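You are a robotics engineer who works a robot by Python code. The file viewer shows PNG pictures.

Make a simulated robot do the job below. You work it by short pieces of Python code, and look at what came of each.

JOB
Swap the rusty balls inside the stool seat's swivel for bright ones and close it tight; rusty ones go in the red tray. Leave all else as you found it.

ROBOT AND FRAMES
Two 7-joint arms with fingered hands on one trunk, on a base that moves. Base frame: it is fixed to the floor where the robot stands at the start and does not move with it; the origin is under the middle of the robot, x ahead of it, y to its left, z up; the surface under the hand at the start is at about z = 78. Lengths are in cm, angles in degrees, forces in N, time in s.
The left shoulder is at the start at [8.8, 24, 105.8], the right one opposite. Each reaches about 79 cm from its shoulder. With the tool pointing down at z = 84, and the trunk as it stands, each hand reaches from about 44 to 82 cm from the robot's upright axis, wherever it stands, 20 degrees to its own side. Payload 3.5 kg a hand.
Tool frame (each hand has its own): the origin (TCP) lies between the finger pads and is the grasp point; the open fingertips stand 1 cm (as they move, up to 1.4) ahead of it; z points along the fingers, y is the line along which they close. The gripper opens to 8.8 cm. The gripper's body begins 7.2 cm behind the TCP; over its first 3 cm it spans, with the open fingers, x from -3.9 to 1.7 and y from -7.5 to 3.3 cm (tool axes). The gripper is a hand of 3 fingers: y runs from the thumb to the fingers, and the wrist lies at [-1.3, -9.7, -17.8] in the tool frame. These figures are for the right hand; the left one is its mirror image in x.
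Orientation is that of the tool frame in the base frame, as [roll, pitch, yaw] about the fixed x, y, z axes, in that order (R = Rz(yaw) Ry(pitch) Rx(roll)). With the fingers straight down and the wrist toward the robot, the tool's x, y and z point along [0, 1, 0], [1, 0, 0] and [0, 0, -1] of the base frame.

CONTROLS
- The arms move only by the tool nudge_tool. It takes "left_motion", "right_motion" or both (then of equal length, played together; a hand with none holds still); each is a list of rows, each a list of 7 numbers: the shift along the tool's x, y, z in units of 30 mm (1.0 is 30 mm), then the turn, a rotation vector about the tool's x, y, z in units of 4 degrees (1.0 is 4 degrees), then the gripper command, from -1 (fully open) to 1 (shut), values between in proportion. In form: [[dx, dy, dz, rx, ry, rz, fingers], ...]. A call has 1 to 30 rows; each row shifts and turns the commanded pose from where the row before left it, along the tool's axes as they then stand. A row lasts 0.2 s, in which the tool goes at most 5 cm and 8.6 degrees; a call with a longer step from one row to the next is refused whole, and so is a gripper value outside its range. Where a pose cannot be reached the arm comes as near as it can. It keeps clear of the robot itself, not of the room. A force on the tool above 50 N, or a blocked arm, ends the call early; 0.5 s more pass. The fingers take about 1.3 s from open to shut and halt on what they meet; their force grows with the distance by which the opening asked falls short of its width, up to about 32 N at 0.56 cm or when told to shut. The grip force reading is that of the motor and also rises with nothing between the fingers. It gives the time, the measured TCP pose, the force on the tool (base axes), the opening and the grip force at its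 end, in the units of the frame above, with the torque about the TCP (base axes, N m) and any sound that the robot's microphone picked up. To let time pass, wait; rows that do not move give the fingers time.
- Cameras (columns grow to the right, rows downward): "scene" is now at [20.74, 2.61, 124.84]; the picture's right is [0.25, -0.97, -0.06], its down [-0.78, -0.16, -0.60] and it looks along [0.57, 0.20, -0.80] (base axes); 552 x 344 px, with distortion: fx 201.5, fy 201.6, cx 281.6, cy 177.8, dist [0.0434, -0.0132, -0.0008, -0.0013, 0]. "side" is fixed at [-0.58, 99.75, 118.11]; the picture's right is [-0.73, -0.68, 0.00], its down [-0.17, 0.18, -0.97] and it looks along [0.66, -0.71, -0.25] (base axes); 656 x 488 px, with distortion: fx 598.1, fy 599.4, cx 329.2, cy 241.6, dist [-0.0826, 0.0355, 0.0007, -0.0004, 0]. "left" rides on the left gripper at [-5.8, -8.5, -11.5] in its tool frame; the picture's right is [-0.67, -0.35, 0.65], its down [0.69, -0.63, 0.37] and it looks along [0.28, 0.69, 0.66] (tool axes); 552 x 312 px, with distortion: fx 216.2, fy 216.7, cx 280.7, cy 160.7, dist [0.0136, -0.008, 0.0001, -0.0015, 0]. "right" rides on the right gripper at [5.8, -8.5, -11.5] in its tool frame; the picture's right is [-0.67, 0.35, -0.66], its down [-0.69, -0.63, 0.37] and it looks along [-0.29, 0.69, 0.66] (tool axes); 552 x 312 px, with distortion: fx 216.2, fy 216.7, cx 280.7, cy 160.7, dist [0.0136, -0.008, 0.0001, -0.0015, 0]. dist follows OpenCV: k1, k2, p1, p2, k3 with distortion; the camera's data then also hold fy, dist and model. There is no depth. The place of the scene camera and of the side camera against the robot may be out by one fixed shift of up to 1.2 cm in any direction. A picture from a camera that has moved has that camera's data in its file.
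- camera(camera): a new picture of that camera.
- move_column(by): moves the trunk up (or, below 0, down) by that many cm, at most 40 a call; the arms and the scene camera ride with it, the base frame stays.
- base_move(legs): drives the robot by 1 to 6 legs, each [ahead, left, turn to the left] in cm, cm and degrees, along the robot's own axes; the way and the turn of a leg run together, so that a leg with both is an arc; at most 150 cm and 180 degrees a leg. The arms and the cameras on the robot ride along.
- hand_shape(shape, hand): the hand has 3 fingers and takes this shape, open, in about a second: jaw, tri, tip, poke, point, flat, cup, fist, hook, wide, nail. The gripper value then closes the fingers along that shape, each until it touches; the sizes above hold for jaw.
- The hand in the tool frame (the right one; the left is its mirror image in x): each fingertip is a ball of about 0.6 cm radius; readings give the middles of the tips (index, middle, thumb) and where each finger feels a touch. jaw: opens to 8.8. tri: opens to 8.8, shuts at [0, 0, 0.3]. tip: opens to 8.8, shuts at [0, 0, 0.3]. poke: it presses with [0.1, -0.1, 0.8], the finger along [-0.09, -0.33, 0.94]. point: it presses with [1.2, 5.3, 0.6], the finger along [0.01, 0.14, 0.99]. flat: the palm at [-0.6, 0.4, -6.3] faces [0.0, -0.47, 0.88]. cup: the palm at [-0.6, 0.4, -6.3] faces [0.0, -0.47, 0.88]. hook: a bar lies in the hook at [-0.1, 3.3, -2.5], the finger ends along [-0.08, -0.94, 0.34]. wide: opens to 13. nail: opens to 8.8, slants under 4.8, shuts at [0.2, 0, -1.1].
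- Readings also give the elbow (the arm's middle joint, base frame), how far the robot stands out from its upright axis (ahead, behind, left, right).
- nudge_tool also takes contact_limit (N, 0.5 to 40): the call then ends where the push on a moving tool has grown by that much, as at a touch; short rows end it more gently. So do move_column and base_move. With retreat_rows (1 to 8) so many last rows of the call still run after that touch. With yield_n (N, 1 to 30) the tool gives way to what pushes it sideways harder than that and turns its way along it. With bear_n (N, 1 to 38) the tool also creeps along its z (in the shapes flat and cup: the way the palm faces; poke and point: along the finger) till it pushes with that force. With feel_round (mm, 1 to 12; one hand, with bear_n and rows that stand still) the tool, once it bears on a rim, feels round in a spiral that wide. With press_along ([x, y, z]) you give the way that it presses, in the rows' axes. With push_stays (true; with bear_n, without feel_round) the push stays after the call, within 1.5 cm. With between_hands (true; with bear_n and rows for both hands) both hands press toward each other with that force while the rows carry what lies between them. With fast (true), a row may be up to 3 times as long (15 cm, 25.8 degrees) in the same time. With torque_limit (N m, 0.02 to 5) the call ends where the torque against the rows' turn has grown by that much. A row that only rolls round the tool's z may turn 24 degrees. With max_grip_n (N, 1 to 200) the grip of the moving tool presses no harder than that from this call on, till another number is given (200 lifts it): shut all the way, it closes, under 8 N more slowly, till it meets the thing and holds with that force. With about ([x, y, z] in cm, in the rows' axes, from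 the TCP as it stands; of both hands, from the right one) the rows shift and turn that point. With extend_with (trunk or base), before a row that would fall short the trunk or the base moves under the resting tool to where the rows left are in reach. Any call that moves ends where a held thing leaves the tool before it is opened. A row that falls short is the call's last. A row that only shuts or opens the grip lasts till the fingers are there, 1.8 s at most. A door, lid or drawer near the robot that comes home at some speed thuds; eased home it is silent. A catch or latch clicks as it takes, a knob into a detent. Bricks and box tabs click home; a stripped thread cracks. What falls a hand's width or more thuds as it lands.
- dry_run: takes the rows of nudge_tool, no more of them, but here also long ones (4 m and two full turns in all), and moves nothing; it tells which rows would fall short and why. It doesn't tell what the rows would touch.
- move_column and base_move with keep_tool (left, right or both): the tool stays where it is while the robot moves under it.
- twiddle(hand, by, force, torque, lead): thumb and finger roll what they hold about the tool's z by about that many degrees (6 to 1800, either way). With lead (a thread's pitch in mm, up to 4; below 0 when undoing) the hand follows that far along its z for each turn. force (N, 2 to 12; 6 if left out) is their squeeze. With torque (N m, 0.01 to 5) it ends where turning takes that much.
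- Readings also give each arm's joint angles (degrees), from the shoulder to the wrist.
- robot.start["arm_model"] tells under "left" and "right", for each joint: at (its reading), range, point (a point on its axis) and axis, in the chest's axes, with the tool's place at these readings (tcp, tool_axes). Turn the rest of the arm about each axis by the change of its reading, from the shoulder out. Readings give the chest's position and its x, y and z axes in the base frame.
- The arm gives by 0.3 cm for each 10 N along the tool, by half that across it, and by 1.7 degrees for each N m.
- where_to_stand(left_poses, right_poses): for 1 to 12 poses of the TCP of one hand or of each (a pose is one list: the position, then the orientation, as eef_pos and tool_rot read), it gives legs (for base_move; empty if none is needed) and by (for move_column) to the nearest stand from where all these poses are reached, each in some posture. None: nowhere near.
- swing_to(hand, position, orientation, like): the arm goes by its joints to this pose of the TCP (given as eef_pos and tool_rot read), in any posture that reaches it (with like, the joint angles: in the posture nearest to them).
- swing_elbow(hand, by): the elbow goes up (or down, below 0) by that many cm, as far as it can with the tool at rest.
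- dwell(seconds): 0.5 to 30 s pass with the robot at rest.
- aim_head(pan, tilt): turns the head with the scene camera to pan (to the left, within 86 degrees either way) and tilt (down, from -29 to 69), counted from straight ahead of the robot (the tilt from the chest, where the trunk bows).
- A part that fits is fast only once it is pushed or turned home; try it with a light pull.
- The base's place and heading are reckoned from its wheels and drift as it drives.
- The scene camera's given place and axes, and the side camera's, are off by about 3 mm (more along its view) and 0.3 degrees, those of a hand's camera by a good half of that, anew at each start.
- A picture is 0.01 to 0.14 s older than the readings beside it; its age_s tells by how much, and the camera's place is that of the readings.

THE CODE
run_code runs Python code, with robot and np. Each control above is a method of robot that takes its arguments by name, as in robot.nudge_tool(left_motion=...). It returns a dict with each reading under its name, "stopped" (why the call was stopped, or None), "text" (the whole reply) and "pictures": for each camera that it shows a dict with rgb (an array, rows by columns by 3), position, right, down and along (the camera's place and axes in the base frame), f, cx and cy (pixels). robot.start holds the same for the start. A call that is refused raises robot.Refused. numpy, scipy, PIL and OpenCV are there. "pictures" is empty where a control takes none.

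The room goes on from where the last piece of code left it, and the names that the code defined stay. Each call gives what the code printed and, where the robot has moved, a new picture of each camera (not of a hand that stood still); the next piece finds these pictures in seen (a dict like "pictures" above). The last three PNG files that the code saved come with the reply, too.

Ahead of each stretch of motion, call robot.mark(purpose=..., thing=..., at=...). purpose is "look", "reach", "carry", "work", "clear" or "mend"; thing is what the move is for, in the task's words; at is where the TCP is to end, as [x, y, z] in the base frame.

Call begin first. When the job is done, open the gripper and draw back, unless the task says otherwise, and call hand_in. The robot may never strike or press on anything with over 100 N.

Request:
begin()

```text
The code runs in /workdir/runs/start0.
time: 0.0
left_eef_pos: [43.15, 36.54, 107.91]
left_tool_rot: [-179.9, 0.1, 89.9]
left_wrist_force: [-0.1, -0.4, 0.8]
left_ft_torque: [0.0, -0.02, -0.03]
left_finger_gap: 8.76
left_grasp_force: 0.1
left_shape: jaw
left_fingertips: [[-0.55, 4.91, 0.2], [0.86, 5.09, 0.28], [0.04, -5.02, 0.11]]
left_joint angles: [16.5, 98.9, 35.7, 119.9, 127.7, -107.1, 72.6]
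left_elbow: [13.27, 53.26, 112.04]
right_eef_pos: [40.28, -3.01, 101.69]
right_tool_rot: [-179.9, 0.0, 90.1]
right_wrist_force: [0.2, -0.4, 0.0]
right_ft_torque: [0.0, -0.04, 0.02]
right_finger_gap: 8.74
right_grasp_force: 0.1
right_shape: jaw
right_fingertips: [[0.48, 4.94, 0.11], [-0.87, 5.03, 0.26], [0.01, -5.03, 0.12]]
right_joint angles: [131.9, 53.0, -81.2, 131.4, -128.7, 105.1, -105.0]
right_elbow: [34.28, -32.61, 124.84]
trunk travel left (down, up): [-15.0, 30.5]
robot x, y, heading: [-0.35, -0.44, 0.1]
stands out: [49.5, 23.4, 60.2, 38.4]
chest position: [4.68, 0.2, 106.76]
chest axes: [[0.9696, -0.0003, -0.2449], [0.0, 1.0, -0.0012], [0.2449, 0.0012, 0.9696]]
head pan, tilt: [15.0, 39.1]
at 0 s; pictures: scene, right, left, side
```

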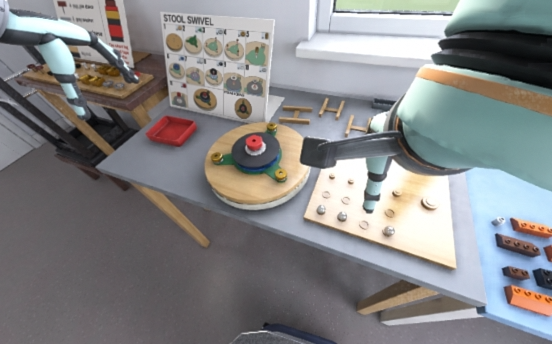

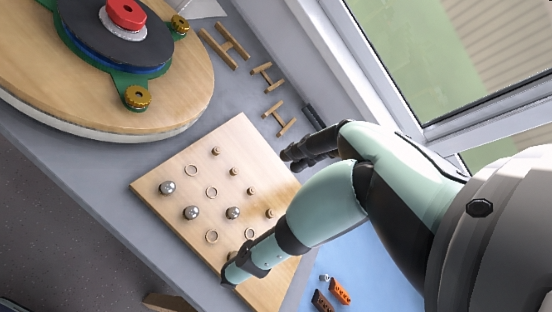

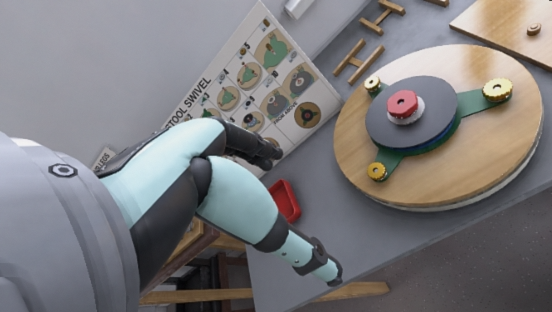

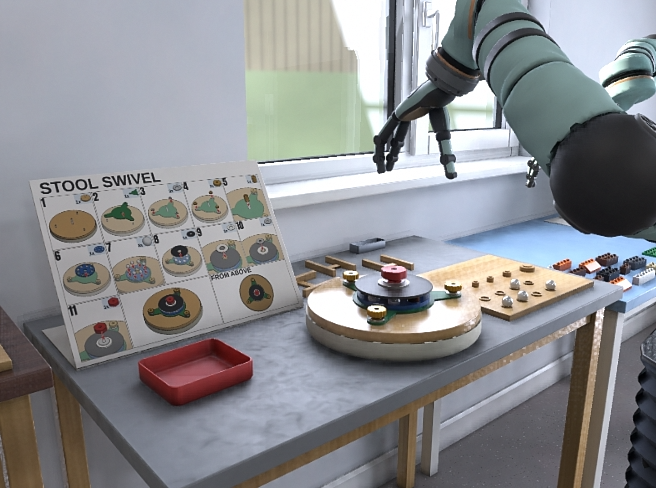

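```python
import cv2, os
from PIL import Image
print(os.getcwd())
print(robot.start.keys())
P=robot.start['pictures']
for k,v in P.items():
    print(k,{kk:(vv if kk!='rgb' else vv.shape) for kk,vv in v.items()})
def crop(pic,box,s,name,interp=cv2.INTER_CUBIC):
    im=pic['rgb'] if isinstance(pic,dict) else pic
    x0,y0,x1,y1=box
    c=cv2.resize(np.ascontiguousarray(im[y0:y1,x0:x1]),None,fx=s,fy=s,interpolation=interp)
    Image.fromarray(c).save(name)
crop(P['side'],(20,150,320,380),5,'a.png')
crop(P['side'],(280,220,620,380),4.5,'b.png')
crop(P['scene'],(140,0,480,280),4,'c.png')
print(robot.start['arm_model'])
```

```text
/workdir/runs/start0
dict_keys(['stopped', 'text', 'time', 'left_eef_pos', 'left_tool_rot', 'left_wrist_force', 'left_ft_torque', 'left_finger_gap', 'left_grasp_force', 'left_shape', 'left_fingertips', 'left_joint angles', 'left_elbow', 'right_eef_pos', 'right_tool_rot', 'right_wrist_force', 'right_ft_torque', 'right_finger_gap', 'right_grasp_force', 'right_shape', 'right_fingertips', 'right_joint angles', 'right_elbow', 'trunk travel left (down, up)', 'robot x, y, heading', 'stands out', 'chest position', 'chest axes', 'head pan, tilt', 'pictures', 'arm_model'])
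scene {'position': array([ 20.74,   2.61, 124.84]), 'right': array([ 0.2502, -0.9662, -0.062 ]), 'down': array([-0.7812, -0.1637, -0.6024]), 'along': array([ 0.5719,  0.1992, -0.7958]), 'f': 201.5, 'cx': 281.6, 'cy': 177.8, 'fy': 201.6, 'dist': array([ 0.0434, -0.0132, -0.0008, -0.0013,  0.    ]), 'model': 'radial', 'age_s': 0.023, 'rgb': (344, 552, 3)}
right {'position': array([ 31.79,   2.75, 113.27]), 'right': array([ 0.3503, -0.6696,  0.6549]), 'down': array([-0.6303, -0.6856, -0.3641]), 'along': array([ 0.6929, -0.2852, -0.6622]), 'f': 216.2, 'cx': 280.7, 'cy': 160.7, 'fy': 216.7, 'dist': array([ 0.0136, -0.008 ,  0.0001, -0.0015,  0.    ]), 'model': 'radial', 'age_s': 0.047, 'rgb': (312, 552, 3)}
left {'position': array([ 34.55,  30.72, 119.46]), 'right': array([-0.3496, -0.6706, -0.6542]), 'down': array([-0.6304,  0.685 , -0.3654]), 'along': array([ 0.6932,  0.2847, -0.6621]), 'f': 216.2, 'cx': 280.7, 'cy': 160.7, 'fy': 216.7, 'dist': array([ 0.0136, -0.008 ,  0.0001, -0.0015,  0.    ]), 'model': 'radial', 'age_s': 0.03, 'rgb': (312, 552, 3)}
side {'position': array([ -0.58,  99.75, 118.11]), 'right': array([-0.7344, -0.6787,  0.    ]), 'down': array([-0.1677,  0.1814, -0.969 ]), 'along': array([ 0.6577, -0.7116, -0.2471]), 'f': 598.1, 'cx': 329.2, 'cy': 241.6, 'fy': 599.4, 'dist': array([-0.0826,  0.0355,  0.0007, -0.0004,  0.    ]), 'model': 'radial', 'age_s': 0.088, 'rgb': (488, 656, 3)}
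{'left': {'at': [16.46, 98.9, 35.66, 119.92, 127.7, -107.15, 72.64], 'range': [[-66.0, 170.0], [-23.0, 147.0], [-147.0, 147.0], [2.0, 144.0], [-164.0, 164.0], [-164.0, 164.0], [-172.0, 172.0]], 'point': [[3.63, 17.17, 0.08], [4.19, 23.88, 0.17], [4.56, 32.79, 1.63], [7.17, 53.14, 7.27], [12.83, 49.68, 14.2], [22.78, 37.56, 25.69], [27.07, 37.57, 22.26]], 'axis': [[0.0012, -0.955, -0.2967], [0.9582, -0.0838, 0.2737], [-0.0401, -0.986, -0.1616], [0.7889, 0.0681, -0.6107], [-0.5115, 0.6236, -0.5912], [-0.907, -0.2577, -0.3332], [-0.7807, -0.0012, 0.6249]], 'slides': [False, False, False, False, False, False, False], 'tcp': [36.56, 36.32, 10.86], 'tool_axes': [[0.0, 1.0, 0.0019], [0.9689, -0.0005, 0.2474], [0.2474, 0.0018, -0.9689]]}, 'right': {'at': [131.87, 52.98, -81.17, 131.44, -128.7, 105.14, -104.98], 'range': [[-66.0, 170.0], [-23.0, 147.0], [-147.0, 147.0], [2.0, 144.0], [-164.0, 164.0], [-164.0, 164.0], [-172.0, 172.0]], 'point': [[3.64, -17.43, 0.04], [5.12, -23.19, 3.21], [10.55, -26.8, 9.45], [24.19, -32.58, 24.73], [24.71, -23.02, 24.17], [21.73, -4.57, 18.82], [26.02, -4.56, 15.38]], 'axis': [[-0.0007, -0.9557, 0.2944], [0.6698, -0.219, -0.7095], [0.602, -0.3994, 0.6915], [-0.7286, 0.0797, 0.6803], [-0.1534, 0.949, -0.2755], [-0.1334, 0.2254, -0.9651], [0.7801, 0.0018, -0.6256]], 'slides': [False, False, False, False, False, False, False], 'tcp': [35.5, -3.26, 3.97], 'tool_axes': [[-0.0009, 1.0, 0.0017], [0.9691, 0.0005, 0.2465], [0.2465, 0.0019, -0.9691]]}}
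at 0 s; pictures: a.png, b.png, c.png
```

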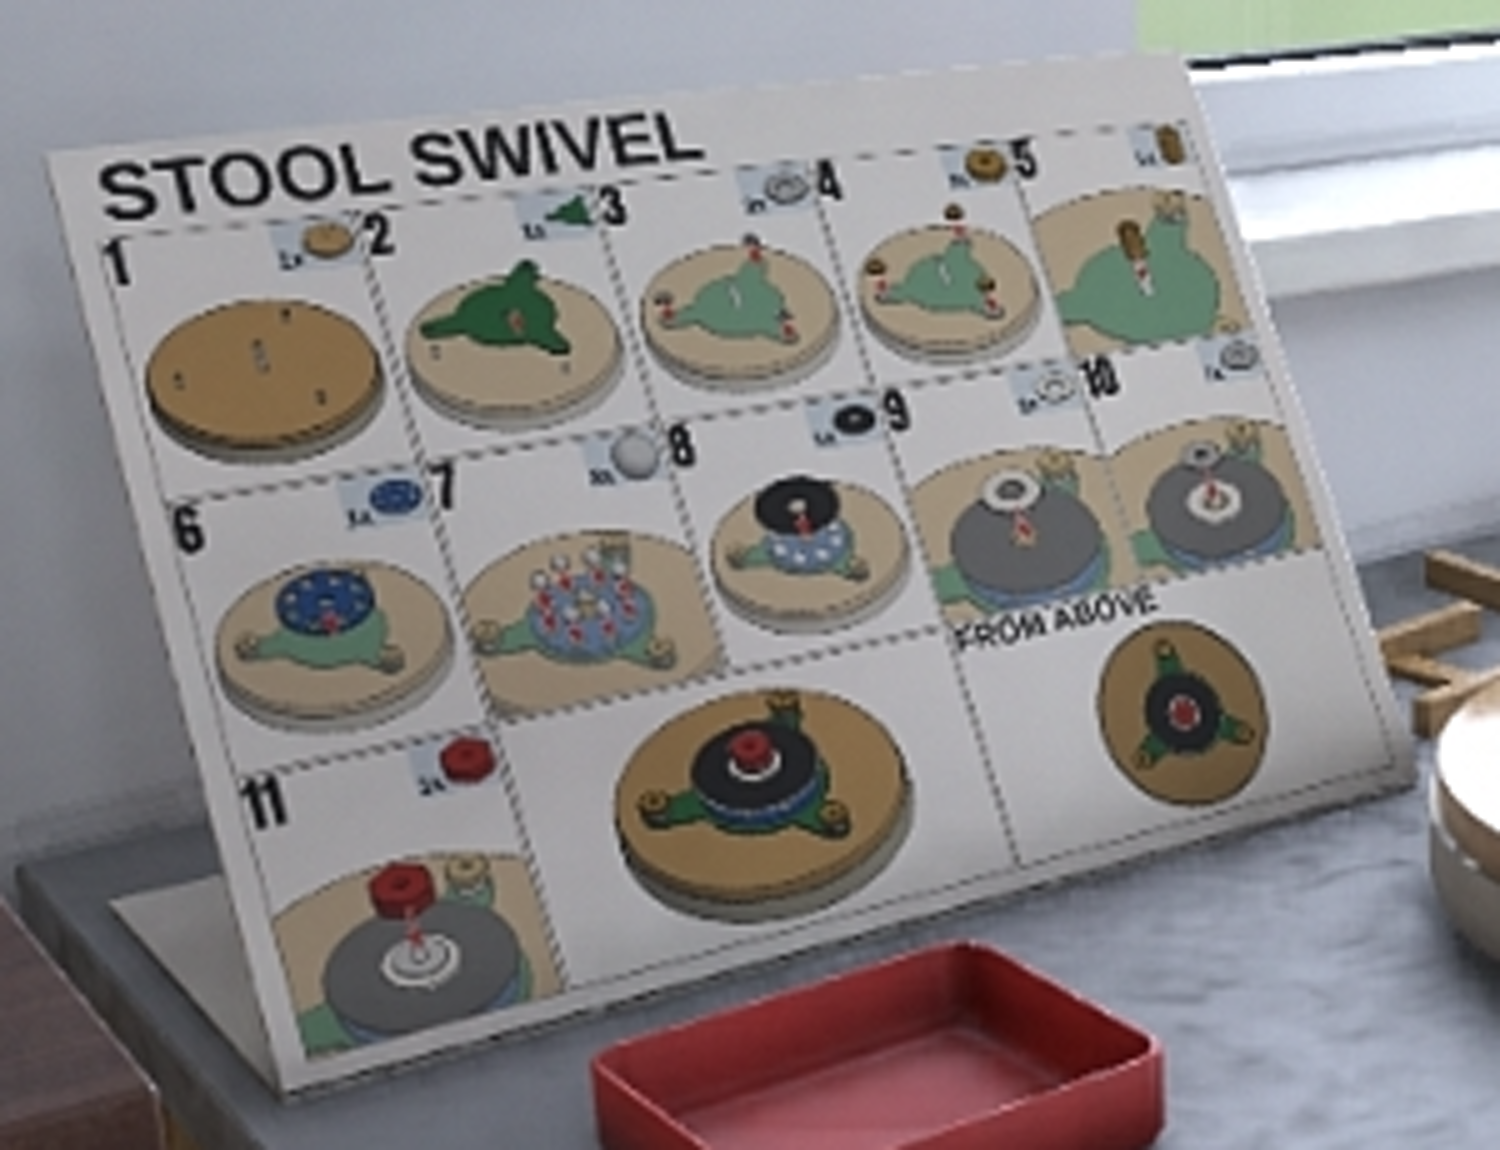

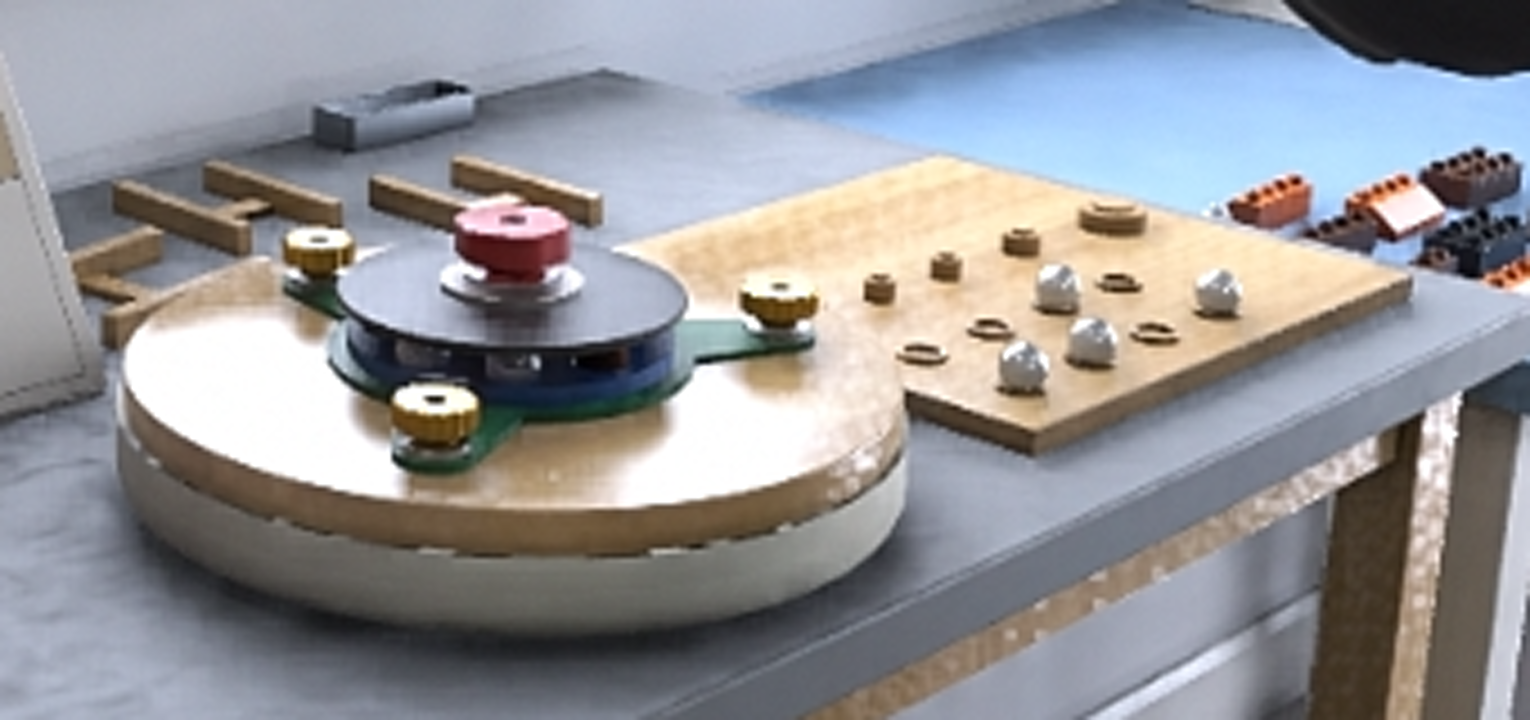

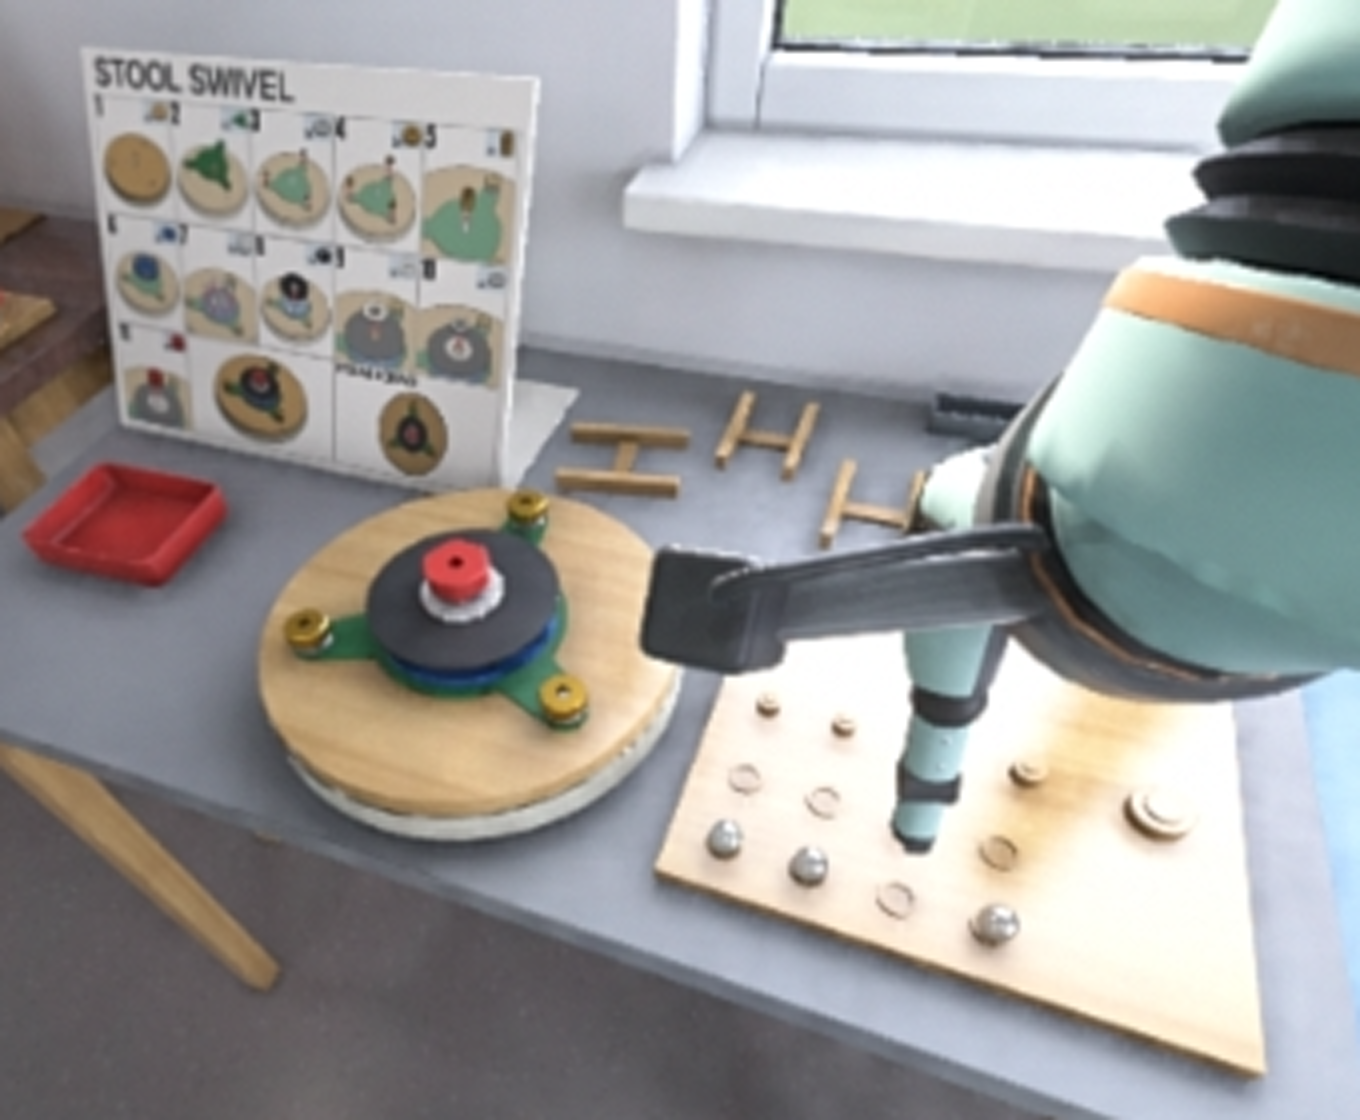

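```python
def avgpic(cam,n=6):
    ims=[]
    for i in range(n):
        r=robot.camera(camera=cam)
        p=r['pictures'][cam]
        ims.append(p['rgb'].astype(np.float32))
    p=dict(p); p['rgb']=np.clip(np.mean(ims,0)+0.5,0,255).astype(np.uint8)
    p['sd']=np.std(ims,0).mean()
    return p
S0={c:avgpic(c,4) for c in ['scene','side','left','right']}
print({c:S0[c]['sd'] for c in S0})
crop(S0['left'],(320,30,552,220),6,'a.png')
crop(S0['right'],(0,0,340,312),4,'b.png')
crop(S0['side'],(330,250,480,340),10,'c.png')
```

```text
{'scene': np.float32(0.60349435), 'side': np.float32(0.6198713), 'left': np.float32(3.5924327), 'right': np.float32(2.6046762)}
at 0 s; pictures: a.png, b.png, c.png
```

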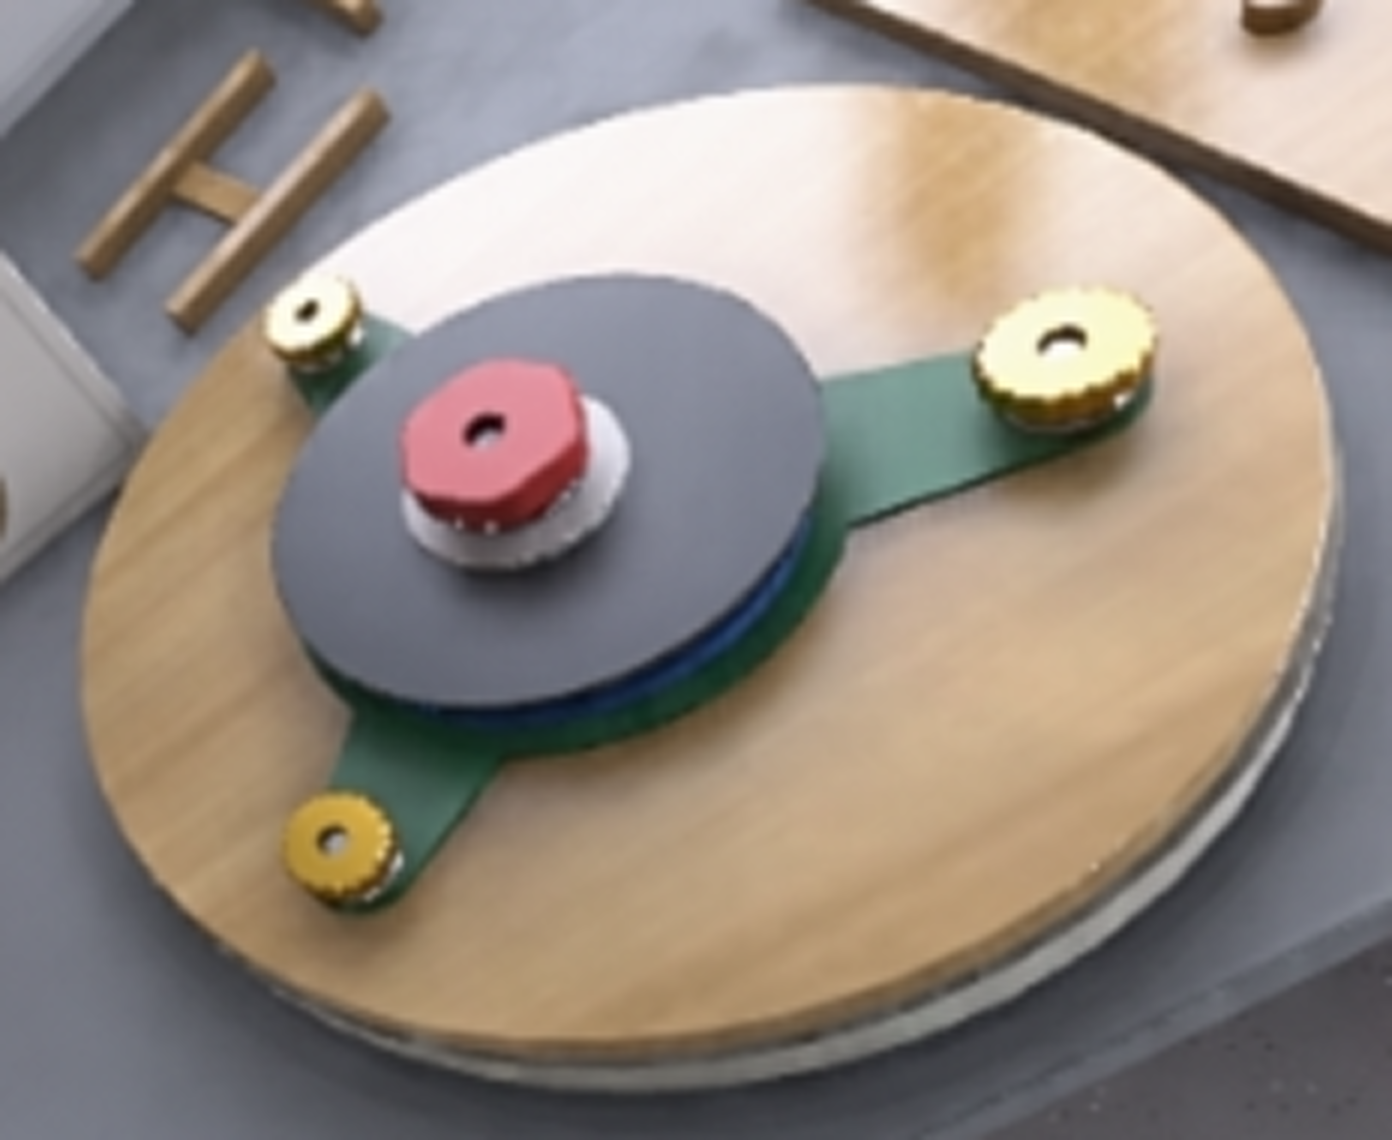

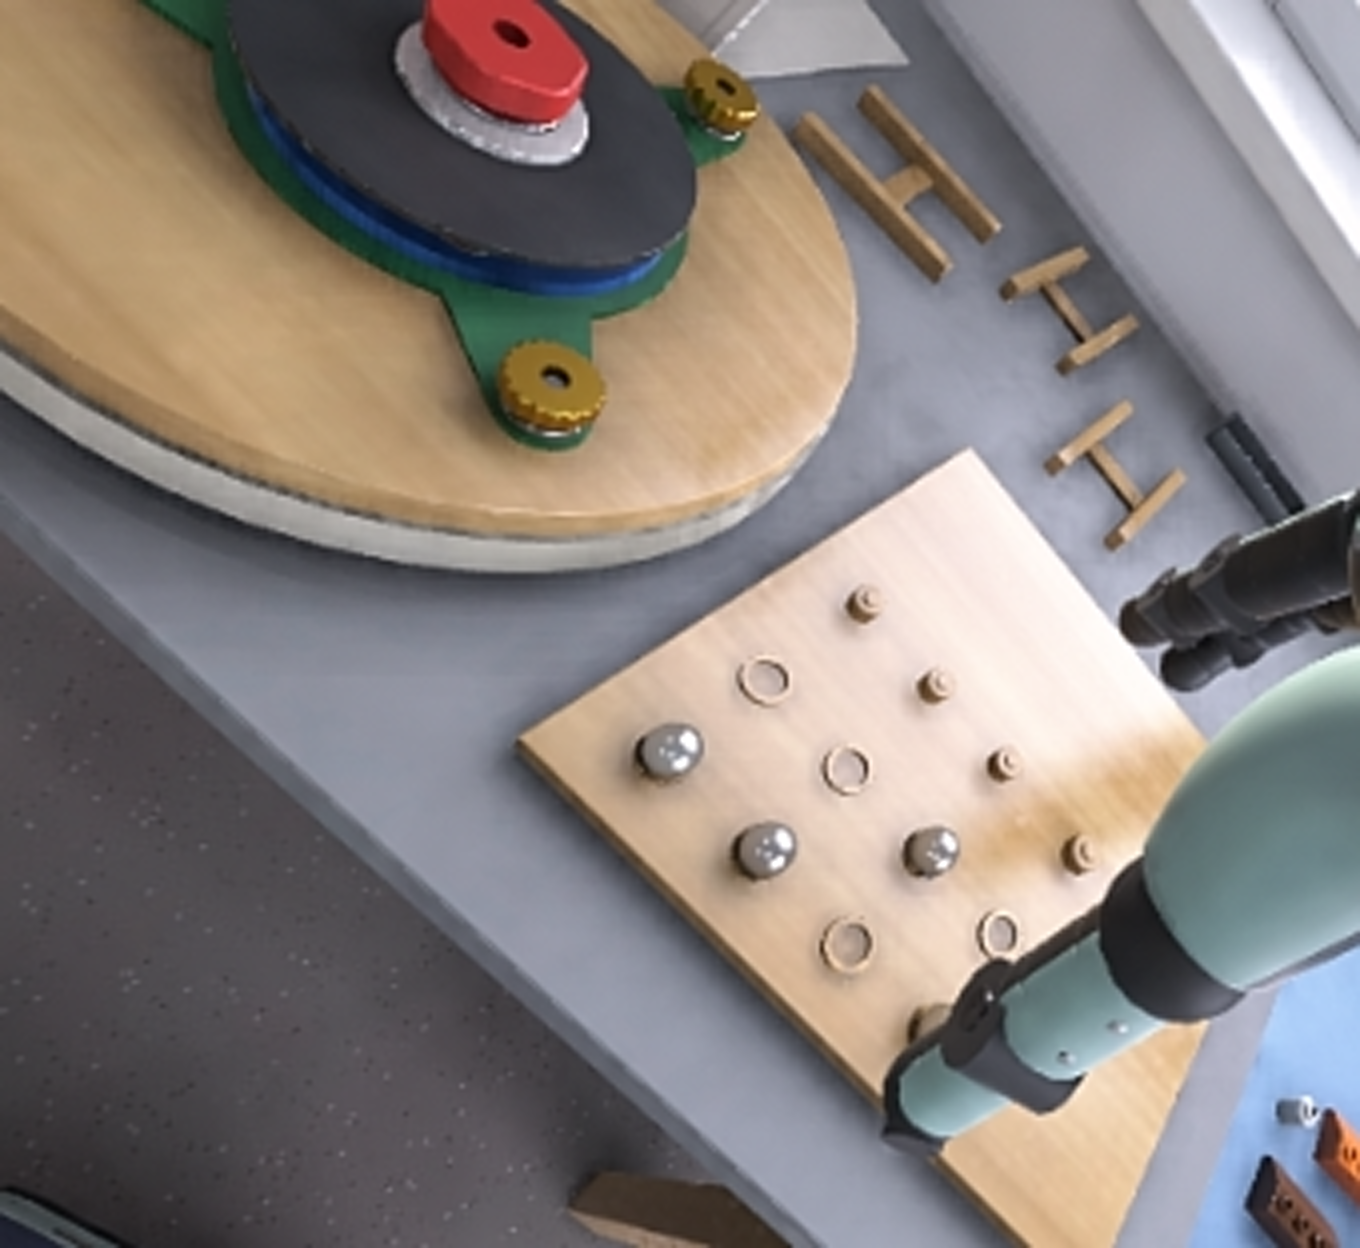

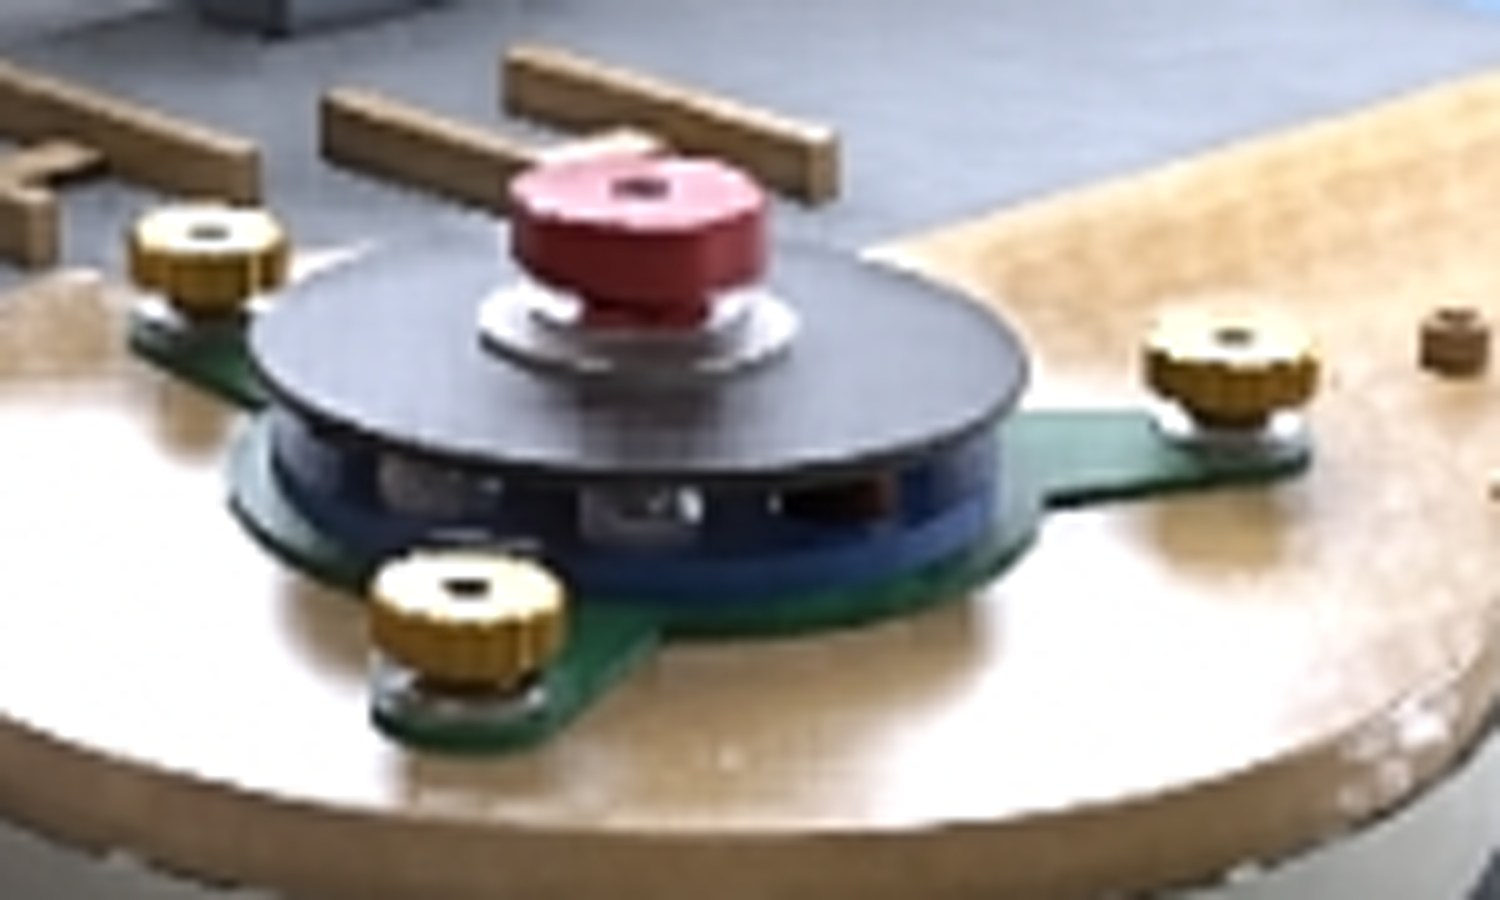

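```python
from scipy.optimize import least_squares
from scipy.spatial.transform import Rotation as Rot
np.set_printoptions(precision=2,suppress=True,linewidth=150)
def Kof(p): return np.array([[p['f'],0,p['cx']],[0,p.get('fy',p['f']),p['cy']],[0,0,1.]])
def Rof(p):
    M=np.array([p['right'],p['down'],p['along']],float); U,_,Vt=np.linalg.svd(M); return U@Vt
def proj(p,X):
    X=np.atleast_2d(np.array(X,float)); Y=(X-p['position'])@Rof(p).T
    x=Y[:,0]/Y[:,2]; y=Y[:,1]/Y[:,2]; k1,k2,p1,p2,k3=p['dist']; r2=x*x+y*y
    d=1+k1*r2+k2*r2*r2+k3*r2**3
    xd=x*d+2*p1*x*y+p2*(r2+2*x*x); yd=y*d+p1*(r2+2*y*y)+2*p2*x*y
    return np.stack([p['f']*xd+p['cx'],p['fy']*yd+p['cy']],1)
def ray(p,uv):
    n=cv2.undistortPointsIter(np.array([[uv]],float),Kof(p),np.array(p['dist'],float),None,None,(cv2.TERM_CRITERIA_COUNT|cv2.TERM_CRITERIA_EPS,50,1e-9))[0,0]
    d=Rof(p).T@np.array([n[0],n[1],1.]); return d/np.linalg.norm(d)
def onz(p,uv,z):
    d=ray(p,uv); return p['position']+d*(z-p['position'][2])/d[2]
def un(x,y,x0,y0,s): return ((x+.5)/s-.5+x0,(y+.5)/s-.5+y0)
def tri(obs):
    A=np.zeros((3,3)); b=np.zeros(3)
    for p,uv in obs:
        d=ray(p,uv); M=np.eye(3)-np.outer(d,d); A+=M; b+=M@p['position']
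    return np.linalg.solve(A,b)
L=lambda x,y:un(x,y,320,30,6); Rr=lambda x,y:un(x,y,0,0,4); Sd=lambda x,y:un(x,y,330,250,10); Sd2=lambda x,y:un(x,y,280,220,4.5); Sc=lambda x,y:un(x,y,140,0,4)
OBS={
'red':{'left':L(485,430),'right':Rr(512,34),'side':Sd(640,187),'scene':Sc(457,562)},
'yfar':{'left':L(308,312),'right':Rr(725,87),'side':Sd(210,233),'scene':Sc(528,502)},
'yright':{'left':L(1062,342),'right':Rr(556,377),'side':Sd(1233,336),'scene':Sc(563,693)},
'yleft':{'left':L(333,840),'side':Sd(467,587),'scene':Sc(307,625)},
'b1':{'right':Rr(671,750),'side':Sd2(1023,365),'scene':Sc(725,838)},
'b2':{'right':Rr(766,850),'side':Sd2(1092,341),'scene':Sc(809,865)},
'b3':{'right':Rr(932,852),'side':Sd2(1058,287)},
'b4':{'side':Sd2(1218,292),'scene':Sc(996,923)},
'r1':{'right':Rr(764,681),'side':Sd2(922,351),'scene':Sc(745,777)},
'r2':{'right':Rr(847,769),'side':Sd2(990,326),'scene':Sc(823,801)},
'r3':{'right':Rr(847,944),'side':Sd2(1155,330),'scene':Sc(896,899)},
'r4':{'right':Rr(999,932),'side':Sd2(1119,280),'scene':Sc(999,852)},
'p1':{'right':Rr(869,600),'side':Sd2(880,276),'scene':Sc(768,701)},
'p2':{'right':Rr(941,683),'side':Sd2(946,254),'scene':Sc(844,721)},
'p3':{'right':Rr(1009,763),'side':Sd2(1021,231)},
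'p4':{'right':Rr(1085,853),'scene':Sc(1029,768)},
'p5':{'side':Sd2(1113,204),'scene':Sc(1163,805)},
'bc':{'right':Rr(519,739),'side':Sd2(1034,432),'scene':Sc(657,868)},
}
for k,o in OBS.items():
    X=tri([(S0[c],uv) for c,uv in o.items()])
    print(k,X,{c:(proj(S0[c],X)[0]-uv).round(1).tolist() for c,uv in o.items()})
```

```text
red [56.87 21.65 88.91] {'left': [-0.3, -0.4], 'right': [-0.8, -1.9], 'side': [-0.1, 0.1], 'scene': [0.6, 0.7]}
yfar [67.52 20.34 85.57] {'left': [-0.2, -0.4], 'right': [0.1, -1.0], 'side': [-0.1, 0.0], 'scene': [0.1, 0.8]}
yright [50.41 13.07 85.6 ] {'left': [0.9, -0.2], 'right': [-0.5, -0.6], 'side': [-0.3, 0.2], 'scene': [0.2, -0.1]}
yleft [52.55 31.57 85.68] {'left': [-0.4, 0.9], 'side': [0.3, -0.2], 'scene': [0.5, -0.2]}
b1 [45.26  2.03 80.69] {'right': [0.6, 0.6], 'side': [0.1, 0.1], 'scene': [-0.5, -0.3]}
b2 [44.59 -2.92 80.59] {'right': [0.9, 0.8], 'side': [0.0, 0.1], 'scene': [-0.8, -0.3]}
b3 [48.69 -8.17 80.78] {'right': [0.1, -0.1], 'side': [0.1, 0.1]}
b4 [ 43.39 -13.2   80.49] {'side': [0.1, 0.1], 'scene': [-0.0, -0.1]}
r1 [50.18  1.37 79.96] {'right': [1.0, -0.0], 'side': [0.1, -0.0], 'scene': [-0.5, 0.3]}
r2 [49.54 -3.52 79.94] {'right': [0.9, 0.4], 'side': [0.1, 0.1], 'scene': [-0.7, -0.1]}
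r3 [43.93 -7.84 79.93] {'right': [1.3, 1.4], 'side': [0.1, 0.2], 'scene': [-1.3, -0.5]}
r4 [ 48.25 -13.47  79.9 ] {'right': [1.6, 1.5], 'side': [-0.3, 0.1], 'scene': [-1.6, -0.3]}
p1 [53.68  0.65 83.05] {'right': [-1.1, 2.9], 'side': [-3.9, -3.5], 'scene': [-0.3, 2.0]}
p2 [53.04 -3.95 83.06] {'right': [-0.6, 3.4], 'side': [-4.0, -3.3], 'scene': [-0.8, 2.0]}
p3 [51.58 -8.14 83.39] {'right': [-2.8, 5.1], 'side': [-4.0, -2.9]}
p4 [ 55.88 -16.47  78.  ] {'right': [1.3, -0.5], 'scene': [-0.8, 0.9]}
p5 [ 52.94 -22.71  80.66] {'side': [-0.5, -0.3], 'scene': [0.1, 0.5]}
bc [42.9   5.72 79.51] {'right': [0.6, 0.7], 'side': [-0.2, -0.1], 'scene': [-0.4, -0.0]}
at 0 s; pictures: none, as the robot has not moved
```

```python
OBS['p1']={'right':Rr(869,600),'scene':Sc(768,701)}
OBS['p2']={'right':Rr(941,683),'side':Sd2(880,276),'scene':Sc(844,721)}
OBS['p3']={'right':Rr(1009,763),'side':Sd2(946,254)}
OBS['p4']={'right':Rr(1085,853),'side':Sd2(1021,231),'scene':Sc(1029,768)}
OBS['bc2']={'right':Rr(970,449)}
del OBS['bc2']
cams=['scene','side','left','right']
def adj(p,d):
    q=dict(p); Rm=Rof(p)
    q['position']=p['position']+Rm.T@d[:3]
    R2=Rot.from_rotvec(np.radians(d[3:6])).as_matrix()@Rm
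    q['right'],q['down'],q['along']=R2
    return q
names=list(OBS)
X0=np.array([tri([(S0[c],uv) for c,uv in OBS[k].items()]) for k in names])
def res(v):
    D=v[:24].reshape(4,6); X=v[24:].reshape(-1,3); r=[]
    C={c:adj(S0[c],D[i]) for i,c in enumerate(cams)}
    for j,k in enumerate(names):
        for c,uv in OBS[k].items(): r+=list((proj(C[c],X[j])[0]-uv)/0.35)
    for i,c in enumerate(cams):
        sp,sa=(0.6,0.3) if i<2 else (0.15,0.17)
        r+=list(D[i,:3]/sp)+list(D[i,3:]/sa)
    g=lambda ks:np.array([X[names.index(k),2] for k in ks])
    for ks in (['yfar','yright','yleft'],['b1','b2','b3','b4'],['r1','r2','r3','r4'],['p1','p2','p3']):
        z=g(ks); r+=list((z-z.mean())/0.03)
    return np.array(r)
sol=least_squares(res,np.r_[np.zeros(24),X0.ravel()],loss='soft_l1')
D=sol.x[:24].reshape(4,6); print(D); XX=dict(zip(names,sol.x[24:].reshape(-1,3)))
CAL=dict(zip(cams,D))
C0={c:adj(S0[c],CAL[c]) for c in cams}
for k in names: print(k,XX[k],{c:(proj(C0[c],XX[k])[0]-uv).round(1).tolist() for c,uv in OBS[k].items()})
print(np.mean([XX[k] for k in ['yfar','yright','yleft']],0))
crop(S0['side'],(365,255,425,305),22,'a.png')
crop(S0['left'],(375,80,435,135),20,'b.png')
crop(S0['right'],(85,0,160,50),20,'c.png')
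```

```text
[[ 0.17  0.09  1.09 -0.    0.08 -0.3 ]
 [-0.06  0.17  0.16  0.07  0.04 -0.08]
 [-0.03  0.03  0.    0.    0.02 -0.04]
 [ 0.04  0.02 -0.03 -0.02 -0.07  0.14]]
red [57.06 21.61 88.56] {'left': [-0.1, -0.1], 'right': [-0.0, -0.0], 'side': [-0.0, 0.0], 'scene': [0.0, 0.3]}
yfar [67.7  20.34 85.25] {'left': [0.0, -0.0], 'right': [0.1, 0.1], 'side': [-0.0, -0.2], 'scene': [-0.3, 0.1]}
yright [50.6  13.03 85.26] {'left': [0.0, 0.1], 'right': [-0.1, 0.2], 'side': [-0.2, 0.0], 'scene': [0.2, -0.2]}
yleft [52.84 31.5  85.25] {'left': [0.0, 0.0], 'side': [0.1, -0.0], 'scene': [-0.0, -0.2]}
b1 [45.47  2.04 80.26] {'right': [0.0, 0.0], 'side': [-0.0, 0.3], 'scene': [0.1, -0.1]}
b2 [44.76 -2.89 80.25] {'right': [-0.1, -0.0], 'side': [0.0, -0.2], 'scene': [0.1, -0.1]}
b3 [49.   -8.46 80.25] {'right': [0.1, -0.1], 'side': [0.1, 0.1]}
b4 [ 43.44 -12.78  80.25] {'side': [-0.0, -0.2], 'scene': [-0.0, 0.1]}
r1 [50.36  1.38 79.56] {'right': [0.1, -0.2], 'side': [0.1, 0.1], 'scene': [-0.0, 0.3]}
r2 [49.73 -3.51 79.55] {'right': [-0.1, -0.1], 'side': [0.1, 0.0], 'scene': [0.2, -0.1]}
r3 [44.11 -7.8  79.56] {'right': [0.0, 0.2], 'side': [-0.0, 0.1], 'scene': [-0.1, -0.3]}
r4 [ 48.4  -13.42  79.55] {'right': [-0.0, 0.7], 'side': [-0.2, -0.1], 'scene': [-0.1, -0.3]}
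p1 [56.31  0.6  80.33] {'right': [-0.1, -0.0], 'scene': [0.2, -0.1]}
p2 [55.64 -4.33 80.33] {'right': [-0.1, -0.1], 'side': [0.1, 0.1], 'scene': [0.2, -0.2]}
p3 [54.98 -9.3  80.32] {'right': [0.1, -0.2], 'side': [0.2, 0.1]}
p4 [ 54.18 -15.19  80.25] {'right': [0.2, -0.1], 'side': [0.1, 0.1], 'scene': [-0.1, 0.1]}
p5 [ 52.84 -22.14  80.38] {'side': [-0.3, -0.2], 'scene': [0.0, 0.5]}
bc [43.05  5.76 79.13] {'right': [0.1, 0.0], 'side': [-0.1, -0.1], 'scene': [-0.2, 0.5]}
[57.04 21.62 85.25]
at 0 s; pictures: a.png, b.png, c.png
```

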